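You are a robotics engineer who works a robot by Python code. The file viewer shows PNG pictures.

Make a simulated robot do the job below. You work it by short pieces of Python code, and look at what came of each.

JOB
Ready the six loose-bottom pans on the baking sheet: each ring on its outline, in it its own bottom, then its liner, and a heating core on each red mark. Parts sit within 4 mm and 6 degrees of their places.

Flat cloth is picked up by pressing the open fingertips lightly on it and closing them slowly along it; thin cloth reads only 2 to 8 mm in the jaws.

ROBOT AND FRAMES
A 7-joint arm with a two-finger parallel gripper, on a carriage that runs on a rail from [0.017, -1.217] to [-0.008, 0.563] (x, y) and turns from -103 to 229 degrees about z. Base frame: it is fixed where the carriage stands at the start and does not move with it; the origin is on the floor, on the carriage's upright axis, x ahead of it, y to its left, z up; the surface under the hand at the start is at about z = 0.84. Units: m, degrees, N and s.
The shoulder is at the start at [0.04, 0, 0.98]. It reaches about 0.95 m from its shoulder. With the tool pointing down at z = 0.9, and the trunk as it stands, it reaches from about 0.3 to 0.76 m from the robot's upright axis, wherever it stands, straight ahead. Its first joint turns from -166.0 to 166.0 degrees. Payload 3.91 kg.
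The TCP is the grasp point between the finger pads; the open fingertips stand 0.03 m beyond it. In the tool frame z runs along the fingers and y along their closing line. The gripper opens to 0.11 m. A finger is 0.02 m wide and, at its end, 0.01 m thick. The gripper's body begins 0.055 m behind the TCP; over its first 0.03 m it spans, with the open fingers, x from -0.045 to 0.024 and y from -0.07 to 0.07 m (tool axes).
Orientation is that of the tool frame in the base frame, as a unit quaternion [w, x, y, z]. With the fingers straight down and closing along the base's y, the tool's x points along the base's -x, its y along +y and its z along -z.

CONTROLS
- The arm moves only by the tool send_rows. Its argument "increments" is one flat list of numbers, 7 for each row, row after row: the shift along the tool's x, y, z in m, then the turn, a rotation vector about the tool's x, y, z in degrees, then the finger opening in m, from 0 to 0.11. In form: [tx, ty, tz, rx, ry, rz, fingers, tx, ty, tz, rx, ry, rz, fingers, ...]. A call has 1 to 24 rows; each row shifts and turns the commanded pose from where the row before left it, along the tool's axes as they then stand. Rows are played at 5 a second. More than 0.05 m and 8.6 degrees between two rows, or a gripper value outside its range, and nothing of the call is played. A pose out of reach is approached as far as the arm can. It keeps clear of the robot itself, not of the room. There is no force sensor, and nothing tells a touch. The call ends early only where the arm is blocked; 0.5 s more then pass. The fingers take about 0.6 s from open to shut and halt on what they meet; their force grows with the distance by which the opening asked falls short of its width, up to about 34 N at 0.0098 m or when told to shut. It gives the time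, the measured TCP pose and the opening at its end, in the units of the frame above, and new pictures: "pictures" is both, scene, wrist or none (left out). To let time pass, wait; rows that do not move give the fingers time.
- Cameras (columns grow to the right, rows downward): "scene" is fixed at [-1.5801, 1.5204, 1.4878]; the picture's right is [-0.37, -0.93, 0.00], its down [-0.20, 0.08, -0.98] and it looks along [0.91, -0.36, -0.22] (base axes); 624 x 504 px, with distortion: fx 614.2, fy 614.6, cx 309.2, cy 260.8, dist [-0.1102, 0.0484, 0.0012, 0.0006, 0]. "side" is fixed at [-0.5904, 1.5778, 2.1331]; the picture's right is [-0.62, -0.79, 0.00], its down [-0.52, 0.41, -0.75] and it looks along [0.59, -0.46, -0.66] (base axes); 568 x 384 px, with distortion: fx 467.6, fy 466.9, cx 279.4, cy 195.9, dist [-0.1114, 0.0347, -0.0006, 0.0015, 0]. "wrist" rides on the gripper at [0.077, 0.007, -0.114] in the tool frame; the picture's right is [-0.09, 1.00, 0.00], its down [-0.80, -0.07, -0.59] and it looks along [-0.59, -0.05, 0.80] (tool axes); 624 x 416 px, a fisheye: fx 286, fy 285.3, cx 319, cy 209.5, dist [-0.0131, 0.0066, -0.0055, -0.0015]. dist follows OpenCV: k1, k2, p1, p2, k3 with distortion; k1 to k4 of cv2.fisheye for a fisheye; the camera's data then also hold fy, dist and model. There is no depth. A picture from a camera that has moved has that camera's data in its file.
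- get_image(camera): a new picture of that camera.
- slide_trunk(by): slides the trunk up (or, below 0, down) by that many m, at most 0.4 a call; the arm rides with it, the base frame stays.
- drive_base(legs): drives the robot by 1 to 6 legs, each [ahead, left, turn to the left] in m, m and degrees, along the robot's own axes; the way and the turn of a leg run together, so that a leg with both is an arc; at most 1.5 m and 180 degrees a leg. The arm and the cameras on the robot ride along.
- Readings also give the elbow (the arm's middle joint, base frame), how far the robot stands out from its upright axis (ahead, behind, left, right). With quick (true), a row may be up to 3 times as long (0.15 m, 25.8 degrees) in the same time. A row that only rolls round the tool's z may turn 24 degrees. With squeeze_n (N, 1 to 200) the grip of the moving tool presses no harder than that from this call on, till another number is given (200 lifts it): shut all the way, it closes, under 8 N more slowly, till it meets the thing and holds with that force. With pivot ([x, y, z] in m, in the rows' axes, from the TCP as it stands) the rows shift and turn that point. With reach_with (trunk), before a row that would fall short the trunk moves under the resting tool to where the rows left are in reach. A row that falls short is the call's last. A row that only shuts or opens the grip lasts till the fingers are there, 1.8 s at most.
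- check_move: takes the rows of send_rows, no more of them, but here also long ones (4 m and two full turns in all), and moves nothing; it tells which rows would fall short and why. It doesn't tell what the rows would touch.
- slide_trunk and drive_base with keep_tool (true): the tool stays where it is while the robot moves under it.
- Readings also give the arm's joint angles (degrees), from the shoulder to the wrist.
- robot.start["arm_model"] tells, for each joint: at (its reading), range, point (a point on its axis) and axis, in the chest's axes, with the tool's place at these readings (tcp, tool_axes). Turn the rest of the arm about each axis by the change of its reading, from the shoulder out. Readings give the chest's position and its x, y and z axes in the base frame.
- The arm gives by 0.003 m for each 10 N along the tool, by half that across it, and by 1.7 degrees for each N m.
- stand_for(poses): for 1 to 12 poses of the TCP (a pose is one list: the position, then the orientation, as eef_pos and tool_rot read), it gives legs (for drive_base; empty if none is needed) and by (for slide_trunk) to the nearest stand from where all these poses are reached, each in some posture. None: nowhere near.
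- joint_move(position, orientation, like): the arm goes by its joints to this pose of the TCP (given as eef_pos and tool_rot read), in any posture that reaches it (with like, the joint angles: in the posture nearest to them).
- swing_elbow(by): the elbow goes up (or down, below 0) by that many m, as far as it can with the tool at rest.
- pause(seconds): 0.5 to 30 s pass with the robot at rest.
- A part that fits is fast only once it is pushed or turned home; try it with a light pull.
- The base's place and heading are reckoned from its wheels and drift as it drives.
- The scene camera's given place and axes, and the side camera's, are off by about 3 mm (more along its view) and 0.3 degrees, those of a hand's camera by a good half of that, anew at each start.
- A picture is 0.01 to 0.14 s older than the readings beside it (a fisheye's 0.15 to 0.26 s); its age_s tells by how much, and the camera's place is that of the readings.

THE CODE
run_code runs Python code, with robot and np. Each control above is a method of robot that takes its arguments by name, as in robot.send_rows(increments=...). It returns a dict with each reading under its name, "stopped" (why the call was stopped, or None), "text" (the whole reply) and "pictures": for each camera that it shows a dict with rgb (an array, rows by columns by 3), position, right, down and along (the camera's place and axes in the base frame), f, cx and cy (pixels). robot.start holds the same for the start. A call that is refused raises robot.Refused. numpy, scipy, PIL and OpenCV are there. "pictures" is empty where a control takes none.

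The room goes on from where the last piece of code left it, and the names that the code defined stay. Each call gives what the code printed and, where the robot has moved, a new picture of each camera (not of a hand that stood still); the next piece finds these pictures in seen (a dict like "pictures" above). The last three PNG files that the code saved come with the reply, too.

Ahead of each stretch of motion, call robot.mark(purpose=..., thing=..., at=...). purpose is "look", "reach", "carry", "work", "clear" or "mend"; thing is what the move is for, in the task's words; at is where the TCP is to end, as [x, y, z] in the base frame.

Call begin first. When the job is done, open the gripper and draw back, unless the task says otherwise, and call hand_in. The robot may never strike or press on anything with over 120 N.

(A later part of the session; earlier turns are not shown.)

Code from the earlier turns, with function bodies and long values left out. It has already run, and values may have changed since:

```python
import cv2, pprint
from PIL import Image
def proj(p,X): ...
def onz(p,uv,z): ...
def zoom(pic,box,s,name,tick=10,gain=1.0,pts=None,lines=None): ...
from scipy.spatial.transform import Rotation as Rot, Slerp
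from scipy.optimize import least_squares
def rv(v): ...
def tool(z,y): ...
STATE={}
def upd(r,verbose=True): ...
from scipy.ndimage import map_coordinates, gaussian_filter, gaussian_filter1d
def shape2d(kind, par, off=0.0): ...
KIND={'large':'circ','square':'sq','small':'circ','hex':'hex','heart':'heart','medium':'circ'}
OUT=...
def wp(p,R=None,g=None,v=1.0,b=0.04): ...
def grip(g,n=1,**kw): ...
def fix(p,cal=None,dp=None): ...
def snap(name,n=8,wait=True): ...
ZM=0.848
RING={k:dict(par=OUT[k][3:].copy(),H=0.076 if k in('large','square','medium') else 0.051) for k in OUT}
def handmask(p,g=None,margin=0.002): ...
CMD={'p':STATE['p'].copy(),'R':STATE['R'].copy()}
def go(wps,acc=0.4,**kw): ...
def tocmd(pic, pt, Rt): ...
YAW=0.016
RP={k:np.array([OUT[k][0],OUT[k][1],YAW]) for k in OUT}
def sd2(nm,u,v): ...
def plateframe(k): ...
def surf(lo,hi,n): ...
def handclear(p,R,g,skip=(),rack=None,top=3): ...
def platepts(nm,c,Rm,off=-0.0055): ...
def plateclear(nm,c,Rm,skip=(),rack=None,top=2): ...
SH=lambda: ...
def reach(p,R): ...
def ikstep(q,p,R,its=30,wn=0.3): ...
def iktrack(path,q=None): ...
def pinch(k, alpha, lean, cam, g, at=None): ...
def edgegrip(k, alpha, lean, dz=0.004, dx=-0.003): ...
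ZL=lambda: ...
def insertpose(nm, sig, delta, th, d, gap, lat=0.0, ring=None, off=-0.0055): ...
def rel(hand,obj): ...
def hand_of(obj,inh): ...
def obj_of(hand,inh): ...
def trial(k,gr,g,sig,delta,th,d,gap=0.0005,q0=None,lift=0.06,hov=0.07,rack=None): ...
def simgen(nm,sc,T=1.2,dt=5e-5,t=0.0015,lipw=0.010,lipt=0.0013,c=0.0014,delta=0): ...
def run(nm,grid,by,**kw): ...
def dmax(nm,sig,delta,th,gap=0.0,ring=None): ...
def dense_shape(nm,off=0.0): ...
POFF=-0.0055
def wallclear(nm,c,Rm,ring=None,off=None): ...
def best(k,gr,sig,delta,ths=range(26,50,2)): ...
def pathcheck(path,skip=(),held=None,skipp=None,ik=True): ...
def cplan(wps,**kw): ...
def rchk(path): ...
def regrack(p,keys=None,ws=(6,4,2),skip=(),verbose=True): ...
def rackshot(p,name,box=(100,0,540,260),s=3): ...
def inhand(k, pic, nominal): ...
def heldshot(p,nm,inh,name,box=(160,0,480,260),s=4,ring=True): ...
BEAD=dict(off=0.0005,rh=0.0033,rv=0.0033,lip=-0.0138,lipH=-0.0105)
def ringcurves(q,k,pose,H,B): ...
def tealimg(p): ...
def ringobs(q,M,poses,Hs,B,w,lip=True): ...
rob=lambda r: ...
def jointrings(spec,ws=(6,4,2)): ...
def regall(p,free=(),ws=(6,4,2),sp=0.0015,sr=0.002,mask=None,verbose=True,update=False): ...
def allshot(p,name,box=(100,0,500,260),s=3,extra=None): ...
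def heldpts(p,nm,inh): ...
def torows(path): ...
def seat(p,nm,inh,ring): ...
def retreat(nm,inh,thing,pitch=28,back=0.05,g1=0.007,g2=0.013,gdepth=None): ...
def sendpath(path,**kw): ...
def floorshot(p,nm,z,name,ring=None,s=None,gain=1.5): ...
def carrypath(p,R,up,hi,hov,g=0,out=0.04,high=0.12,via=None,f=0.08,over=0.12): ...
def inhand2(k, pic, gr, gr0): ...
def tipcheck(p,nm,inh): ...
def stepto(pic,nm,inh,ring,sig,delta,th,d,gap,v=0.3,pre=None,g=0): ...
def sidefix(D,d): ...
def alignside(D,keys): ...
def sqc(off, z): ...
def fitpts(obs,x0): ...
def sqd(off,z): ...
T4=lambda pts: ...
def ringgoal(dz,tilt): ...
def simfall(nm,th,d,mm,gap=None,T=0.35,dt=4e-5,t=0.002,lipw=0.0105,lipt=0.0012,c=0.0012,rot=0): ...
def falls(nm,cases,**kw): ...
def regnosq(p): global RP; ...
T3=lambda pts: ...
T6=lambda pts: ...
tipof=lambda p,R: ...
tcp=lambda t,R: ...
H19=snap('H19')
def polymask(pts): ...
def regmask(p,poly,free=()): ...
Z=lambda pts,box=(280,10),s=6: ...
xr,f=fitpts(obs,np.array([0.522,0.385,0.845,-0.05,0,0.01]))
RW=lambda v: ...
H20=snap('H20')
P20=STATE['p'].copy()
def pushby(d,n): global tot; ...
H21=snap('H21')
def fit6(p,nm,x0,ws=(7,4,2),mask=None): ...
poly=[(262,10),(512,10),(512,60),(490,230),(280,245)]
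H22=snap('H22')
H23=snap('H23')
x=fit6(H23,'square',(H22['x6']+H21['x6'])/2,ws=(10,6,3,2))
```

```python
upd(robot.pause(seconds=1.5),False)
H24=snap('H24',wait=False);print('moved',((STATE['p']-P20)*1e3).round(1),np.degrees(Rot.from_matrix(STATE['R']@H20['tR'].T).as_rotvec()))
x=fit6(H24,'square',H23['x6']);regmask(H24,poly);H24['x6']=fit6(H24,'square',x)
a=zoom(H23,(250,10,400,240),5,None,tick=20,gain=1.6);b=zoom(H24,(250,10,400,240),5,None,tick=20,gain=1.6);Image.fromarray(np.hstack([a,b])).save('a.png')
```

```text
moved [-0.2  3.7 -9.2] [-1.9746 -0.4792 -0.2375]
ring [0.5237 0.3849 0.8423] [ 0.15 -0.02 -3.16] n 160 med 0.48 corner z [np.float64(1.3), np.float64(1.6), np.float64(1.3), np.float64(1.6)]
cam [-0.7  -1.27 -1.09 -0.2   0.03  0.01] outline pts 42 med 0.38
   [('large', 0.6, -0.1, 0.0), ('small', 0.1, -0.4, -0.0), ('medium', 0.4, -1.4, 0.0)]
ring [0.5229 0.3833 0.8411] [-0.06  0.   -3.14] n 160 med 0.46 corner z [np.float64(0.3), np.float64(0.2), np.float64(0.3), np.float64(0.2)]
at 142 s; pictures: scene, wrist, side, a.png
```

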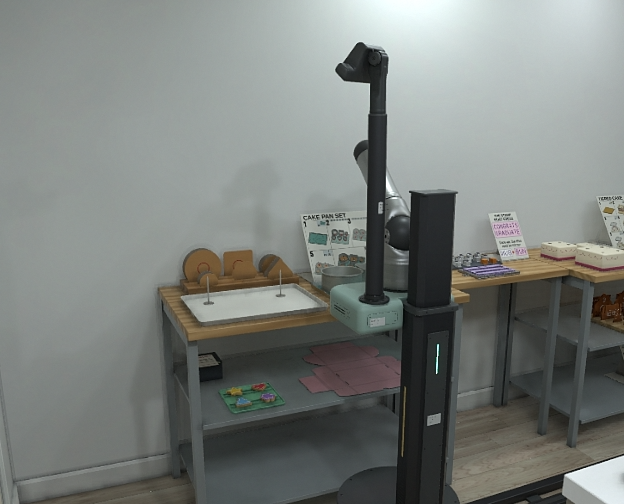

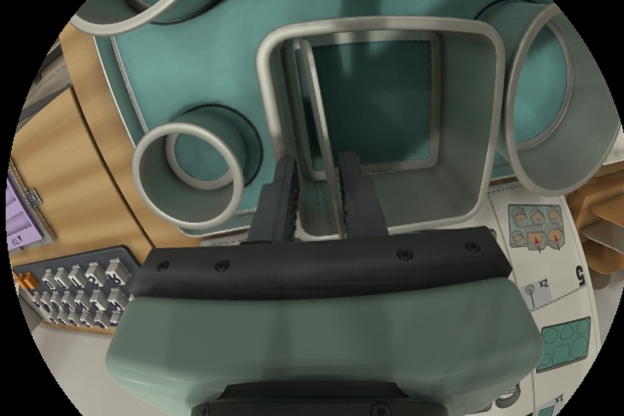

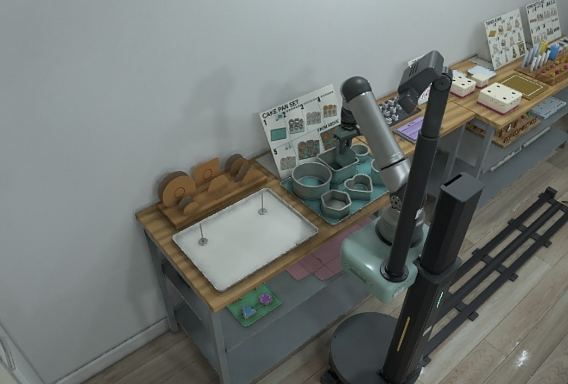

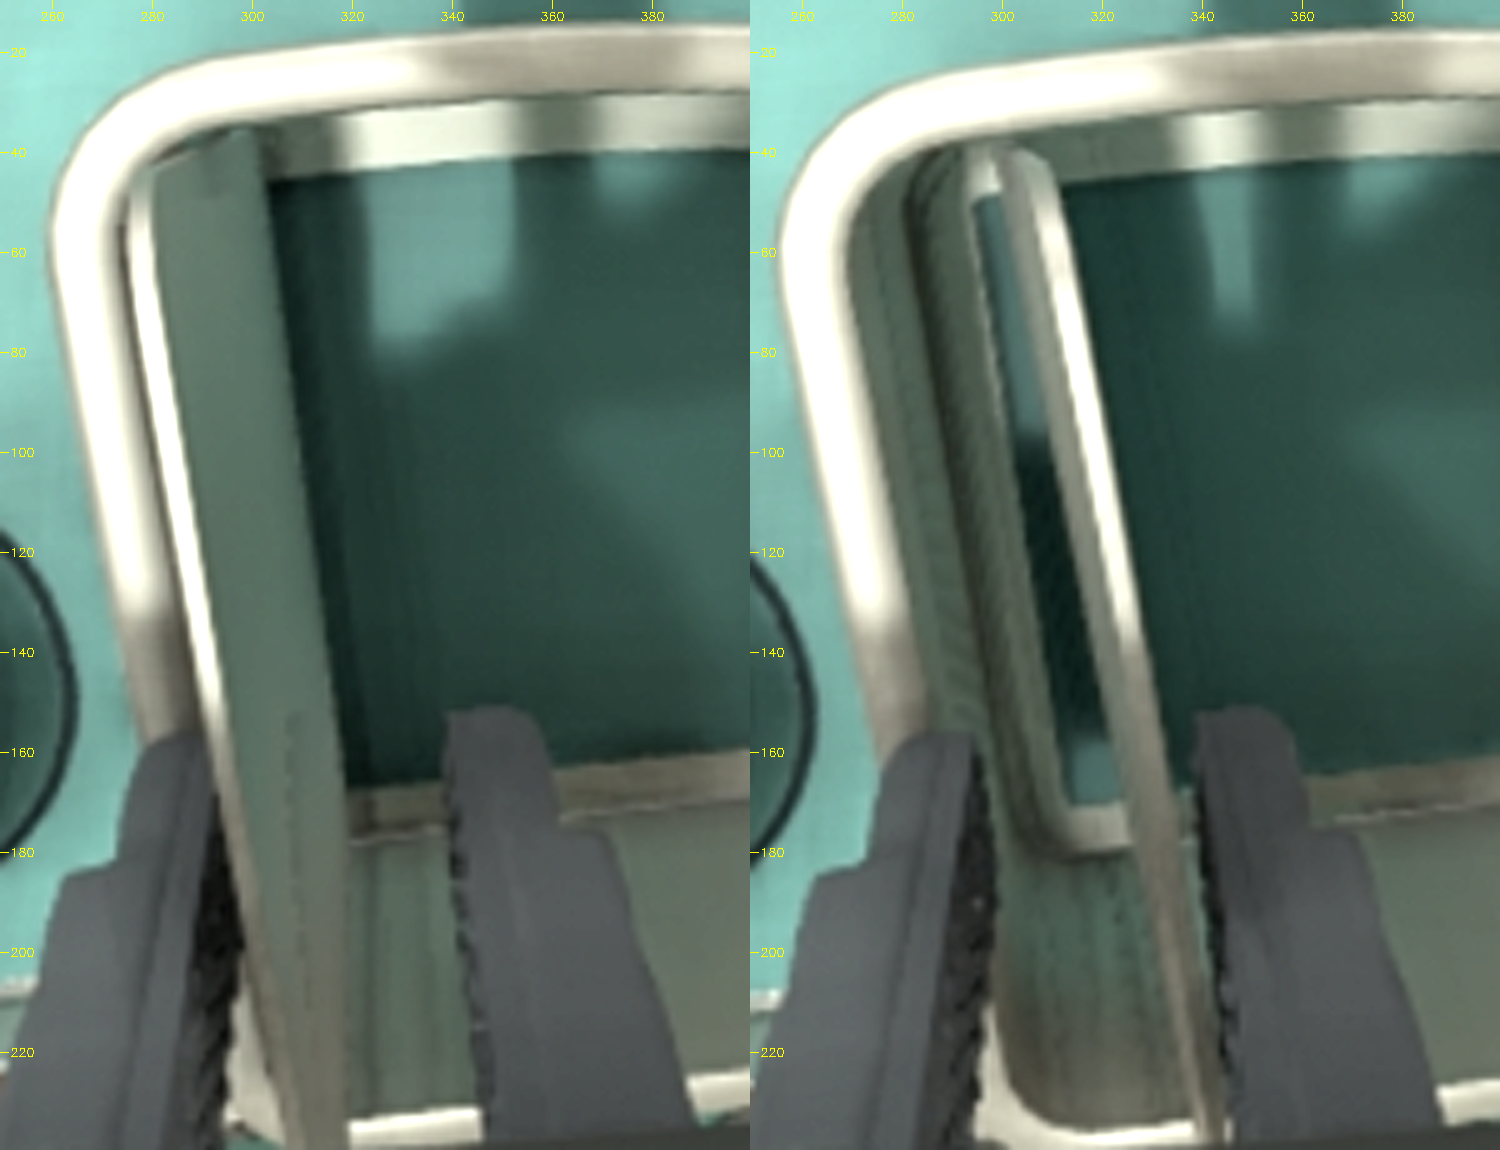

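```python
H25=snap('H25',wait=False);regmask(H25,poly);H25['x6']=x6=fit6(H25,'square',H24['x6'])
RP['square']=np.array([x6[0],x6[1],x6[5]])
zoom(H25,(260,10,380,245),5,'a.png',tick=10,gain=1.6)
q=fix(H25);Rr=rv(np.array([0,0,x6[5]]));toR=lambda X:(np.array(X)-[x6[0],x6[1],ZM])@Rr
for nm,v in dict(near_tip_in=[0,-0.0116,0.03],far_tip_in=[0,0.0116,0.03],far_top=[0,0.0116,-0.02]).items(): print(nm,toR(q['t']+q['R']@v).round(4))
print(toR(q['position']))
for th in (65,55,50,45,40,30,22): print(th,dmax('square',0,-90,th), wallclear('square',*insertpose('square',0,-90,th,dmax('square',0,-90,th)[1],0)))
```

```text
cam [-0.71 -1.28 -1.07 -0.2   0.03  0.01] outline pts 42 med 0.35
   [('large', 0.6, -0.1, 0.0), ('small', 0.2, -0.1, -0.0), ('medium', 0.3, -1.4, 0.0)]
ring [0.5229 0.3833 0.8411] [-0.02 -0.   -3.15] n 159 med 0.48 corner z [np.float64(0.3), np.float64(0.2), np.float64(0.3), np.float64(0.2)]
near_tip_in [ 0.0104 -0.0582  0.0773]
far_tip_in [ 0.0113 -0.0351  0.0784]
far_top [ 0.0113 -0.0373  0.1283]
[-0.066  -0.0441  0.2212]
65 (np.float64(-0.03), np.float64(0.03350000000000006)) (0.06, 3.6)
55 (np.float64(-0.03), np.float64(0.02525000000000005)) (0.05, 2.4)
50 (np.float64(-0.03), np.float64(0.021500000000000047)) (0.02, 1.9)
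45 (np.float64(-0.024749999999999994), np.float64(0.018000000000000044)) (0.01, 1.4)
40 (np.float64(-0.016749999999999987), np.float64(0.01475000000000004)) (0.02, 0.9)
30 (np.float64(-0.00899999999999998), np.float64(0.009000000000000036)) (0.16, 0.5)
22 (np.float64(-0.005499999999999977), np.float64(0.005500000000000033)) (0.08, 0.2)
at 142 s; pictures: a.png
```

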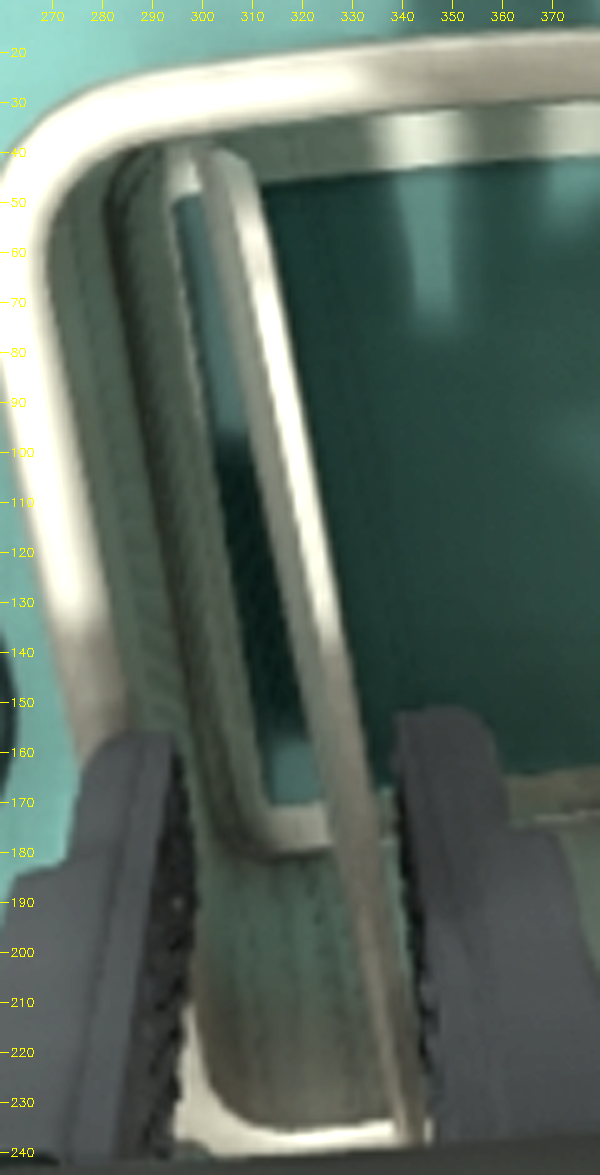

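```python
lowp=toR(onz(q,np.array(Z([(232,300),(270,500),(312,700)],(260,10),5)),ZM+0.002));print(lowp.round(4))
LSQ=2*(RING['square']['par'][0]+POFF)
th0=86.7;ylow=lowp[:,1].mean()+0.001
ob0=insertpose('square',0,-90,th0,-ylow-LSQ/2*np.cos(np.radians(th0)),0.0003);print(toR(ob0[0]))
up=ob0[1][:,1];Rh=tool(-up,-ob0[1][:,2]);tip=ob0[0]+up*(LSQ/2-0.041)+ob0[1][:,0]*0.005
print(toR(tip),Rh[:,0])
# present true pose as reference for commands (the arm is deflected now)
off=q['t']-H25['tp'];dR=q['R']@H25['tR'].T
pc,Rc=tcp(tip,Rh)-off,dR.T@Rh
un=STATE['p']+0.03*(STATE['R'][:,2]-CMD['R'][:,2])
w=[wp(un,CMD['R'],0.022,v=0.25,b=0.001),wp(un+[0,0,0.004],CMD['R'],0.022,v=0.15,b=0.002),wp(pc,Rc,0.012,v=0.4)]
robot.mark(purpose='mend',thing='square bottom: pinch it anew',at=list(pc))
go(w);grip(0.0)
H26=snap('H26');regmask(H26,poly);H26['x6']=fit6(H26,'square',x6)
zoom(H26,(180,0,520,260),4,'a.png',tick=20,gain=1.4);
```

```text
[[-0.0356 -0.0464  0.002 ]
 [-0.0027 -0.0451  0.002 ]
 [ 0.0331 -0.0429  0.002 ]]
[-0.     -0.0402  0.0646]
[ 0.005  -0.039   0.0859] [-0.9985  0.0549  0.    ]
rows 6 t 143.7 p [0.5272 0.344  0.9577] err mm [ 0.1 -1.   0.7] deg [ 0.05 -0.01 -0.05] open 0.0123 q [-2.3, 45.5, -35.7, 99.0, 31.4, 44.8, -43.8]
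grip 0.0 -> 0.0012 t 144.2 p [0.527  0.3443 0.9575] None
cam [ 0.14  0.65  0.17 -0.16  0.06  0.01] outline pts 46 med 0.38
   [('large', 0.3, -0.1, -0.0), ('small', 0.1, -0.5, -0.0), ('medium', 0.5, -1.3, -0.0)]
ring [0.5227 0.3833 0.8412] [-0.04 -0.08 -3.23] n 136 med 0.48 corner z [np.float64(0.3), np.float64(0.2), np.float64(0.5), np.float64(0.4)]
at 145 s; pictures: scene, wrist, side, a.png
```

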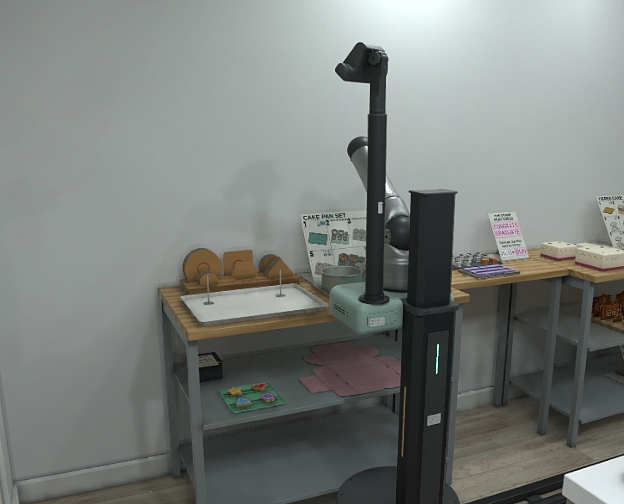

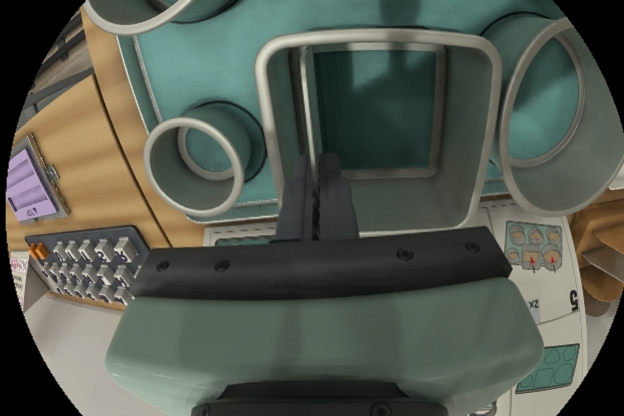

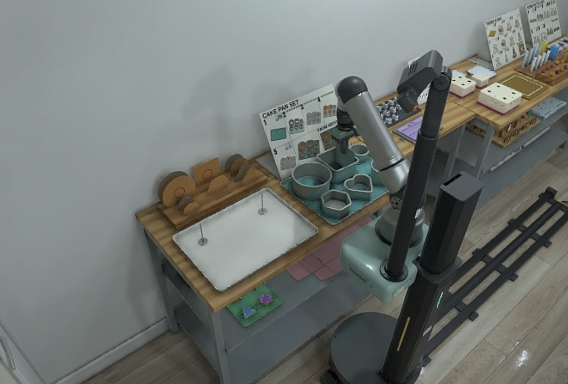

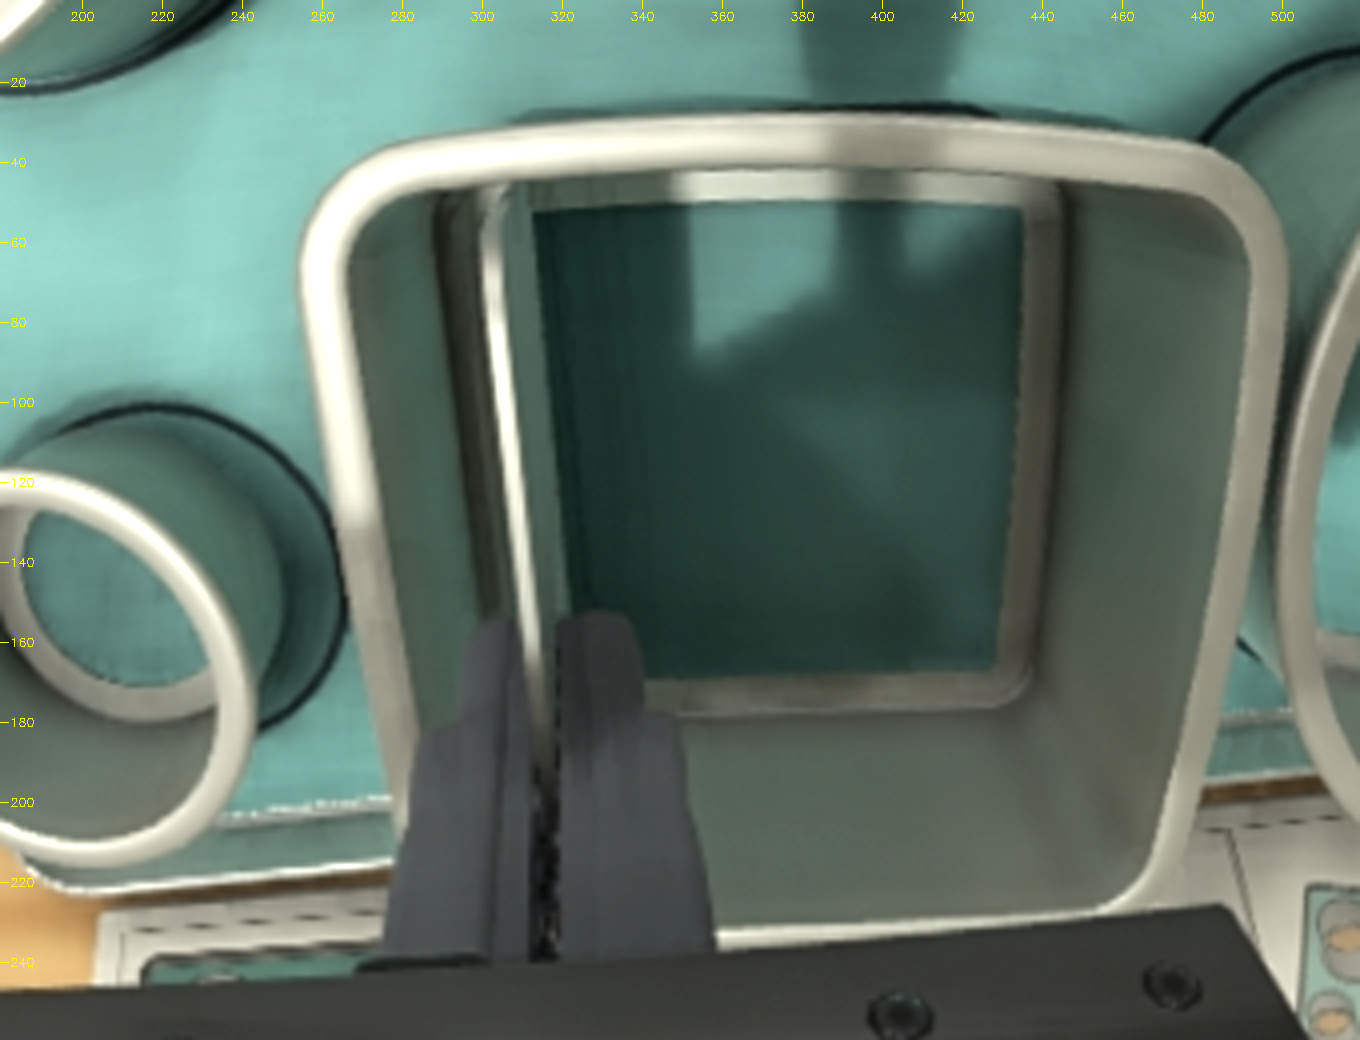

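```python
q=fix(H26);x6=H26['x6'];RP['square']=np.array([x6[0],x6[1],x6[5]]);Rr=rv(np.array([0,0,x6[5]]))
n=-q['R'][:,1];ex=Rr[:,0]-n*(Rr[:,0]@n);ex/=np.linalg.norm(ex);up=np.cross(n,ex);Rm=np.array([ex,up,n]).T
c=q['t']+ex*((np.r_[x6[:2],0.9]-q['t'])@Rr[:,0]);c=c+up*((ZL()+LSQ/2*up[2]-c[2])/up[2])
inhS=rel((q['t'],q['R']),(c,Rm));print(inhS[0],toR(c),np.degrees(np.arccos(n[2])),'depth',0.03-(inhS[0][2]-LSQ/2))
P2=dense_shape('square',POFF)[::6]
zoom(q,(260,20,380,240),5,'a.png',tick=10,gain=1.6,pts=proj(q,c+np.c_[P2,np.zeros(len(P2))]@Rm.T))
print(OUT['square'],YAW)
```

```text
[0.0057 0.     0.0526] [ 0.     -0.0409  0.0636] 86.60892407454367 depth 0.0397604022960212
[0.5212 0.3758 0.0164 0.0679 0.0178] 0.016
at 145 s; pictures: a.png
```

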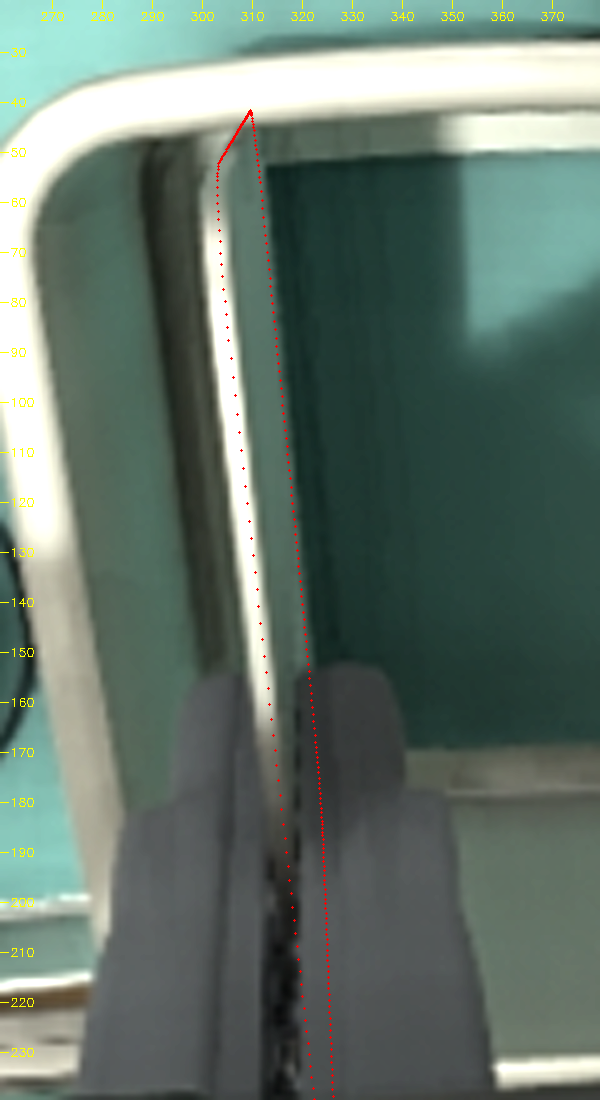

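```python
r0=RP['square'].copy();r1=np.array([OUT['square'][0],OUT['square'][1],OUT['square'][2]])
def sqp(th,slack,gap,ring):
    d=dmax('square',0,-90,th,ring=ring)[1] if th<70 else 0.0565-LSQ/2*np.cos(np.radians(th))
    return insertpose('square',0,-90,th,d-slack-0.0007,gap,ring=ring)
W=[(86.6,0.011,0.003,r0,0.15),(70,0.006,0.0035,r0,0.6),(55,0.001,0.003,r0,0.5),(50,0,0.0025,(r0+r1)/2,0.2),(50,0,0.002,r1+[0,-0.0005,0],0.08)]
w=[wp(*tocmd(H26,*hand_of(sqp(th,s,gp,rg),inhS)),0.0,v=v,b=0.004) for th,s,gp,rg,v in W]
path=cplan(w);pathcheck(path);print(rchk(path))
for a in path:
    c,Rm=obj_of((a['p']+q['t']-CMD['p'],a['R']@CMD['R'].T@q['R']),inhS);print(round(np.degrees(np.arccos(Rm[2,2])),1),toR(c-Rm[:,1]*LSQ/2).round(4),wallclear('square',c,Rm))
```

```text
rows 14 max reach 0.538 min 0.498 hand [('ring square', 21.3, 0, 'finger'), ('ring large', 22.7, 13, 'body'), ('ring small', 56.6, 0, 'finger'), ('table', 64.7, 13, 'finger')]
every row is in reach
86.6 [ 0.     -0.0446  0.0013] (1.2, 13.5)
84.3 [ 0.     -0.0456  0.0045] (1.2, 13.5)
79.6 [-0.     -0.0471  0.0041] (1.2, 13.5)
74.8 [-0.     -0.0486  0.0044] (1.2, 13.4)
70.0 [ 0.     -0.0499  0.0054] (1.2, 13.2)
66.0 [-0.     -0.0527  0.0047] (1.2, 10.6)
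62.0 [ 0.     -0.0554  0.0044] (1.19, 8.0)
57.9 [-0.     -0.0578  0.0046] (0.87, 5.6)
54.6 [ 0.0001 -0.0598  0.0049] (0.52, 3.5)
53.1 [ 0.0006 -0.0614  0.0047] (-0.09, 1.4)
51.6 [ 0.0011 -0.063   0.0046] (-1.18, -0.7)
50.2 [ 0.0017 -0.0646  0.0045] (-3.07, -2.9)
50.0 [ 0.0023 -0.0663  0.0043] (-5.29, -5.2)
50.0 [ 0.0028 -0.0675  0.0042] (-7.04, -7.0)
50.0 [ 0.0034 -0.0688  0.004 ] (-8.87, -8.9)
at 145 s; pictures: scene, wrist, side
```

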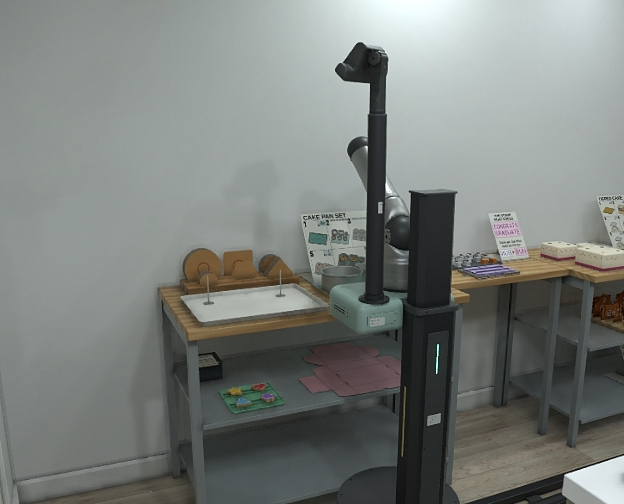

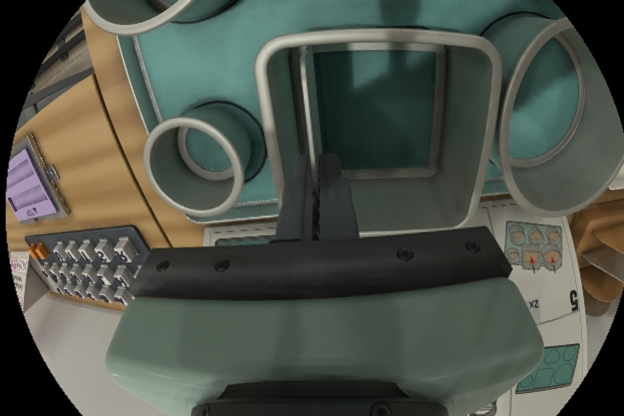

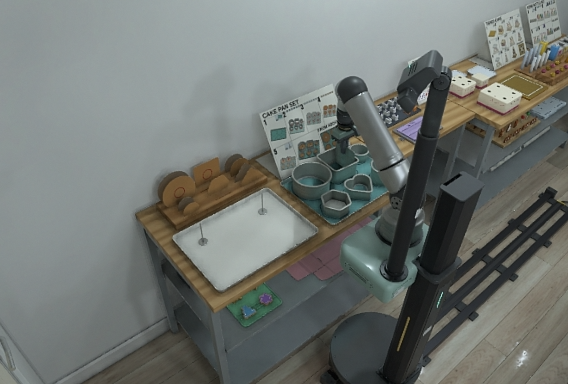

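```python
robot.mark(purpose='mend',thing='square bottom: tilt it in its ring and slide the ring back on its outline',at=list(path[-1]['p']))
sendpath(path)
H27=snap('H27');RP['square']=r1.copy();o=regall(H27,free=['square']);x=fit6(H27,'square',np.r_[o['square'][:2],ZM,0,0,o['square'][2]])
seat(H27,'square',inhS,o['square'])
zoom(H27,(100,0,520,260),3,'a.png',tick=20,gain=1.4,pts=np.vstack([H27['fit6'],proj(fix(H27),heldpts(H27,'square',inhS))]));
```

```text
rows 14 t 147.8 p [0.5268 0.3862 0.9337] err mm [-0.7 -1.7  0.5] deg [ 0.12 -0.01 -0.22] open 0.0012 q [-36.0, 62.9, -57.4, 107.8, 19.8, 27.4, -17.4]
cam [ 0.33 -0.53 -1.29  0.17  0.03 -0.1 ] outline pts 43 med 0.59
   [('square', 0.5, 0.0, -1.2), ('small', -1.3, -1.1, 0.0)]
ring [0.5217 0.3756 0.8406] [ 0.28  0.01 -0.29] n 108 med 0.46 corner z [np.float64(-0.5), np.float64(0.1), np.float64(-0.6), np.float64(0.1)]
tilt 50.5 d 20.9 lat -0.5 gap -0.1 wall,low (0.36, 2.1)
at 148 s; pictures: scene, wrist, side, a.png
```

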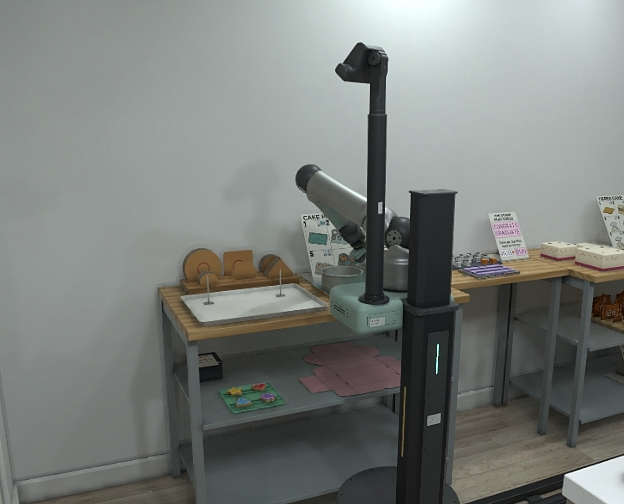

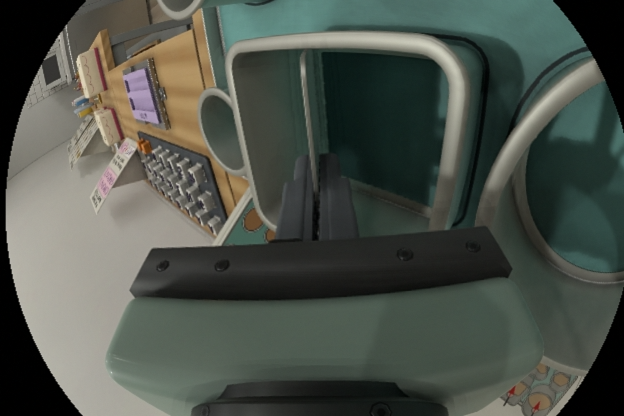

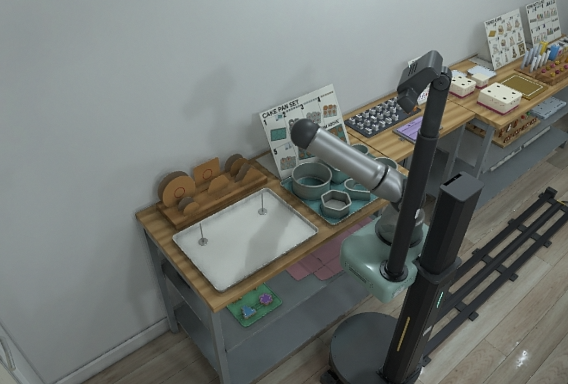

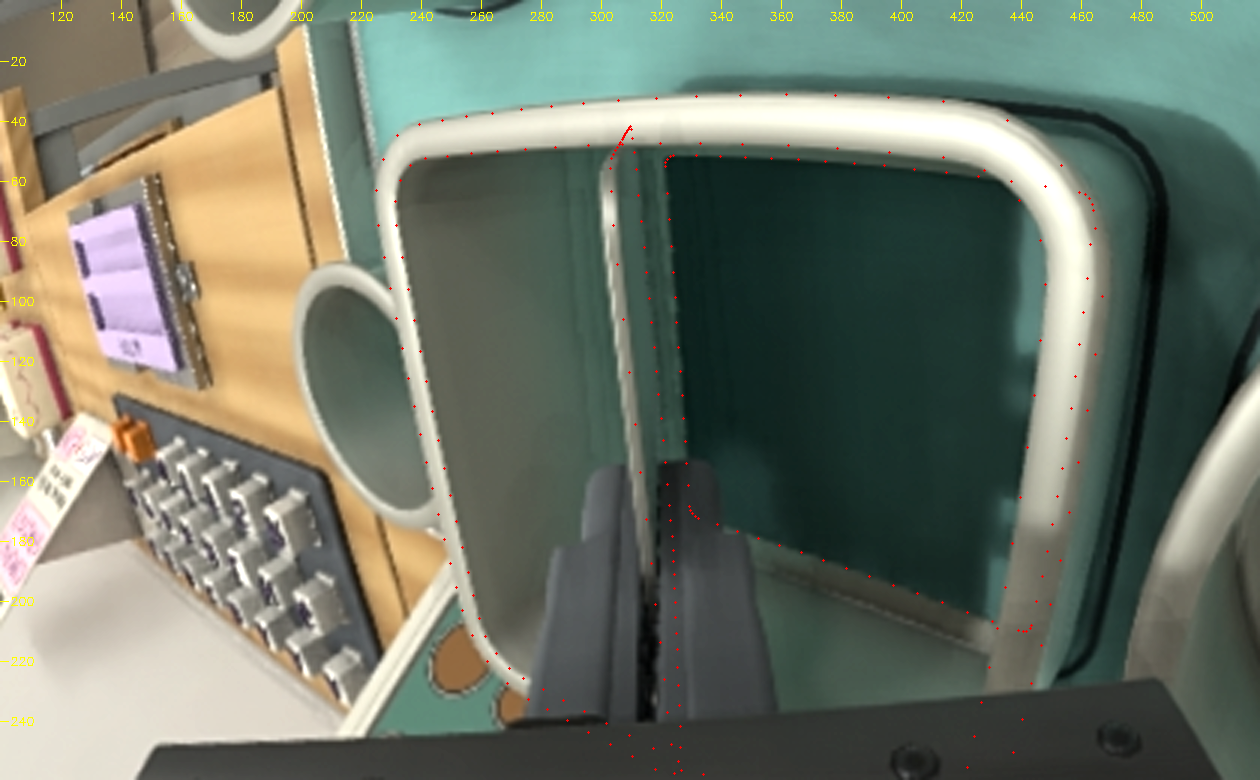

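```python
RP['square']=o['square'].copy();q=fix(H27);ring=RP['square'].copy()
def toRing(nm,X,ring=None):
    x,y,a=RP[nm] if ring is None else ring;return (np.array(X)-[x,y,ZM])@rv(np.array([0,0,a]))
def sqlow(th,pitch,D,g,lat):
    a=ring[2];dn=np.array([np.sin(a),-np.cos(a),0]);ax=np.array([np.cos(a),np.sin(a),0]);t,pp=np.radians([th,pitch]);Zv=np.array([0,0,1.])
    slack=np.interp(th,[22,30,40,50],[0.0005,0.0008,0.0013,0.002])
    H=np.r_[ring[:2],ZL()]+dn*(0.0636-slack-0.002*np.sin(t));E=H+LSQ*(-dn*np.cos(t)+Zv*np.sin(t))+ax*lat
    z=dn*np.cos(pp)-Zv*np.sin(pp);nu=dn*np.sin(pp)+Zv*np.cos(pp);R=tool(z,-nu)
    return E+z*(D-0.03)+nu*max(g,0.002)/2,R
lat=toRing('square',q['t'])[0]
print(sqlow(50.5,50.5,0.0398,0,lat)[0]-q['t'])
rows=[(50.3,52,39.5,7),(49.5,57,39,18),(47.5,64,37,30),(44.5,71.5,34,40),(41,79,30,44),(37,86,24.5,44),(33,91.5,19,44),(29.5,94.5,14,44),(27.5,95,11,44),(27,95,10,44)]
path=[dict(p=CMD['p'].copy(),R=CMD['R'].copy(),g=0.0)]
for th,pi_,D,g in rows:
    h=sqlow(th,pi_,D/1e3,g/1e3,lat);pc,Rc=tocmd(H27,*h);path.append(dict(p=pc,R=Rc,g=g/1e3))
    print(th,toRing('square',h[0]+h[1]@[0,g/2e3+0.01,0.03]).round(4),handclear(*h,g/1e3)[:2])
print(rchk(path))
```

```text
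[-0.     -0.0004 -0.0001]
50.3 [0.005  0.0032 0.06  ] [(24.7, 'ring large', 'body'), (29.8, 'ring square', 'body')]
49.5 [0.005  0.0081 0.058 ] [(32.2, 'ring square', 'finger'), (32.9, 'ring large', 'body')]
47.5 [0.005  0.0167 0.0556] [(28.7, 'ring square', 'finger'), (42.1, 'ring large', 'body')]
44.5 [0.005  0.0271 0.0533] [(23.1, 'ring square', 'finger'), (40.5, 'ring large', 'finger')]
41 [0.005  0.0373 0.0518] [(16.9, 'ring square', 'finger'), (34.9, 'ring large', 'finger')]
37 [0.005  0.0467 0.0512] [(11.2, 'ring square', 'finger'), (29.4, 'ring large', 'finger')]
33 [0.005  0.0536 0.0505] [(7.3, 'ring square', 'finger'), (25.2, 'ring large', 'finger')]
29.5 [0.005  0.0578 0.0496] [(4.5, 'ring square', 'finger'), (22.4, 'ring large', 'finger')]
27.5 [0.005  0.0596 0.0488] [(2.8, 'ring square', 'finger'), (20.9, 'ring large', 'finger')]
27 [0.005  0.06   0.0488] [(2.5, 'ring square', 'finger'), (20.5, 'ring large', 'finger')]
every row is in reach
at 148 s; pictures: scene, wrist, side
```

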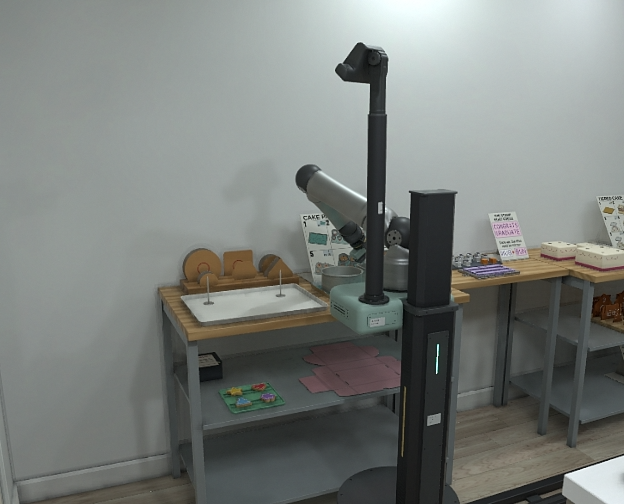

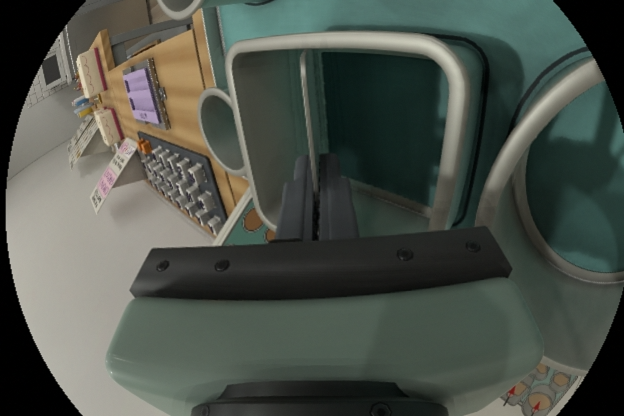

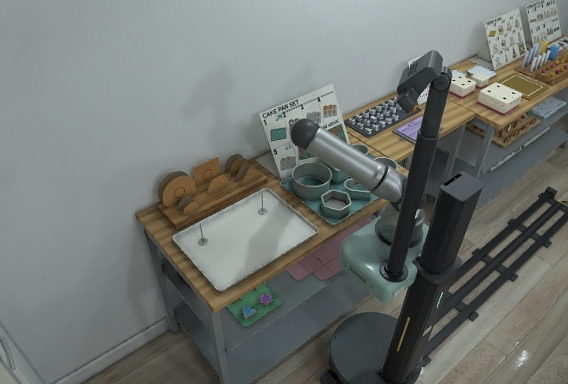

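```python
rows=rows[:7]+[(30.3,94.3,15.5,44),(29.3,95,14,44)]
path=[dict(p=CMD['p'].copy(),R=CMD['R'].copy(),g=0.0)]
for th,pi_,D,g in rows:
    pc,Rc=tocmd(H27,*sqlow(th,pi_,D/1e3,g/1e3,lat));path.append(dict(p=pc,R=Rc,g=g/1e3))
robot.mark(purpose='carry',thing='square bottom: let its top edge down in the ring',at=list(path[-1]['p']))
sendpath(path)
H28=snap('H28');o=regall(H28,free=['square']);x=fit6(H28,'square',np.r_[o['square'][:2],ZM,0,0,o['square'][2]]);q=fix(H28)
print('finger outer tip',toRing('square',q['t']+q['R']@[0,H28['open']/2+0.01,0.03],o['square']).round(4))
ob=insertpose('square',0,-90,29.3,0.008,0,ring=o['square'])
zoom(H28,(100,0,520,260),3,'a.png',tick=20,gain=1.4,pts=np.vstack([proj(q,ob[0]+np.c_[P2,np.zeros(len(P2))]@ob[1].T)]));
```

```text
rows 9 t 150.4 p [0.5279 0.3988 0.9196] err mm [0.5 0.4 0.6] deg [-0.08  0.07 -0.06] open 0.0444 q [0.8, 46.1, -26.7, 101.5, 35.5, 42.9, -47.4]
cam [-1.32  3.23 -0.54 -0.08  0.02  0.2 ] outline pts 18 med 0.38
   [('large', -0.3, 3.6, -0.0), ('square', -0.5, 4.4, -0.9), ('small', -1.7, -4.1, 0.0)]
ring [0.5212 0.3805 0.8409] [ 0.47 -0.28  0.04] n 79 med 0.5 corner z [np.float64(-0.7), np.float64(0.3), np.float64(-0.1), np.float64(0.9)]
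finger outer tip [0.0064 0.0579 0.0501]
at 151 s; pictures: scene, wrist, side, a.png
```

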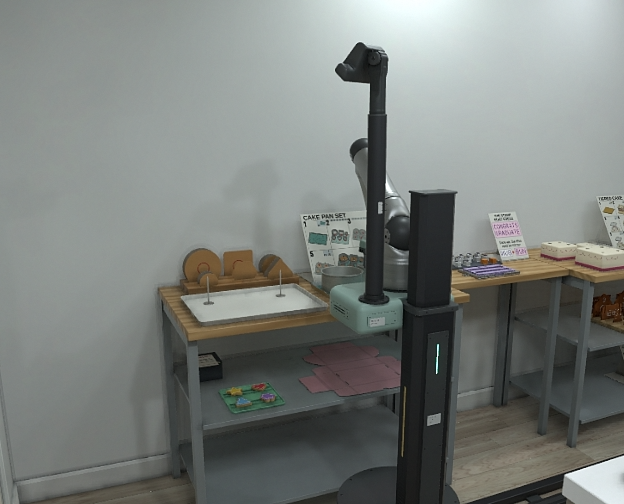

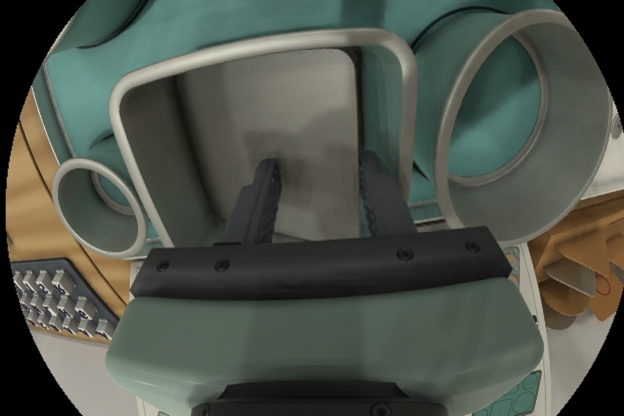

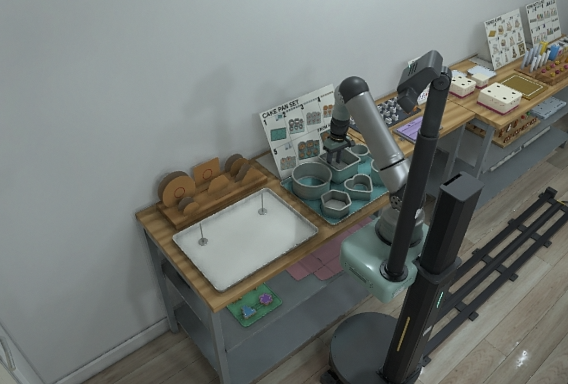

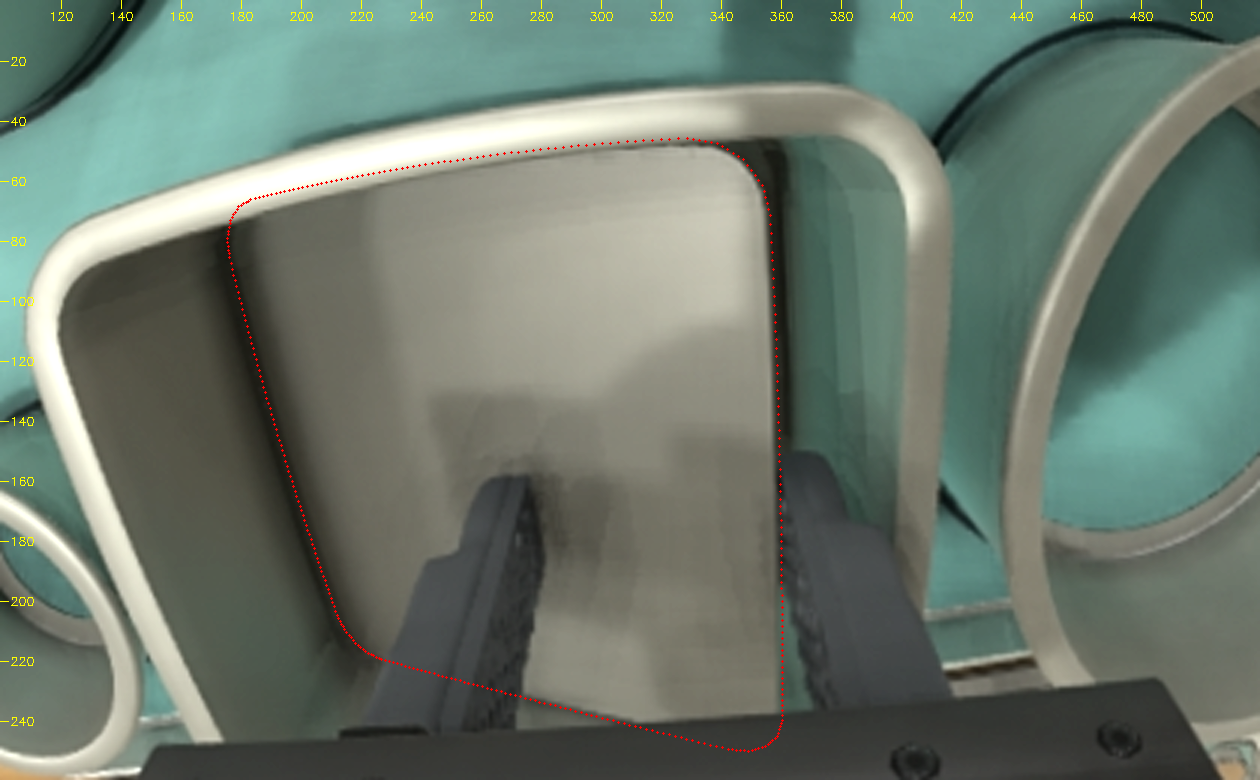

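```python
a=ring[2];ey=np.array([-np.sin(a),np.cos(a),0]);p=CMD['p'].copy();R=CMD['R'].copy()
robot.mark(purpose='clear',thing='square bottom',at=list(p+ey*0.005+[0,0,0.012]))
path=[dict(p=p+ey*dy/1e3+[0,0,dz/1e3],R=R,g=0.044) for dy,dz in((0,0),(1.8,-1.2),(3.8,-2.3),(5.1,-2.5),(5.1,0),(4.8,5),(4.2,10))]
sendpath(path)
H29=snap('H29');o=regall(H29,free=['square']);x=fit6(H29,'square',np.r_[o['square'][:2],ZM,0,0,o['square'][2]]);q=fix(H29)
ob=insertpose('square',0,-90,0,0.0,0.001,ring=o['square'])
zoom(H29,(100,0,520,260),3,'a.png',tick=20,gain=1.4,pts=np.vstack([proj(q,ob[0]+np.c_[P2,np.zeros(len(P2))][::3]@ob[1].T)]));
```

```text
rows 6 t 152.4 p [0.5269 0.4039 0.9289] err mm [-0.6  1.2 -0.3] deg [-0.06  0.06 -0.16] open 0.0444 q [0.1, 44.8, -27.1, 102.0, 34.8, 43.5, -46.5]
cam [-0.85 -0.05 -1.87 -0.11  0.08 -0.03] outline pts 33 med 0.35
   [('large', 0.2, 0.0, -0.0), ('square', -0.7, 1.0, -1.0), ('small', 0.1, -0.6, -0.0)]
ring [0.5207 0.3766 0.8407] [-0.33 -0.13 -0.08] n 80 med 0.6 corner z [np.float64(0.1), np.float64(-0.6), np.float64(0.4), np.float64(-0.4)]
at 153 s; pictures: scene, wrist, side, a.png
```

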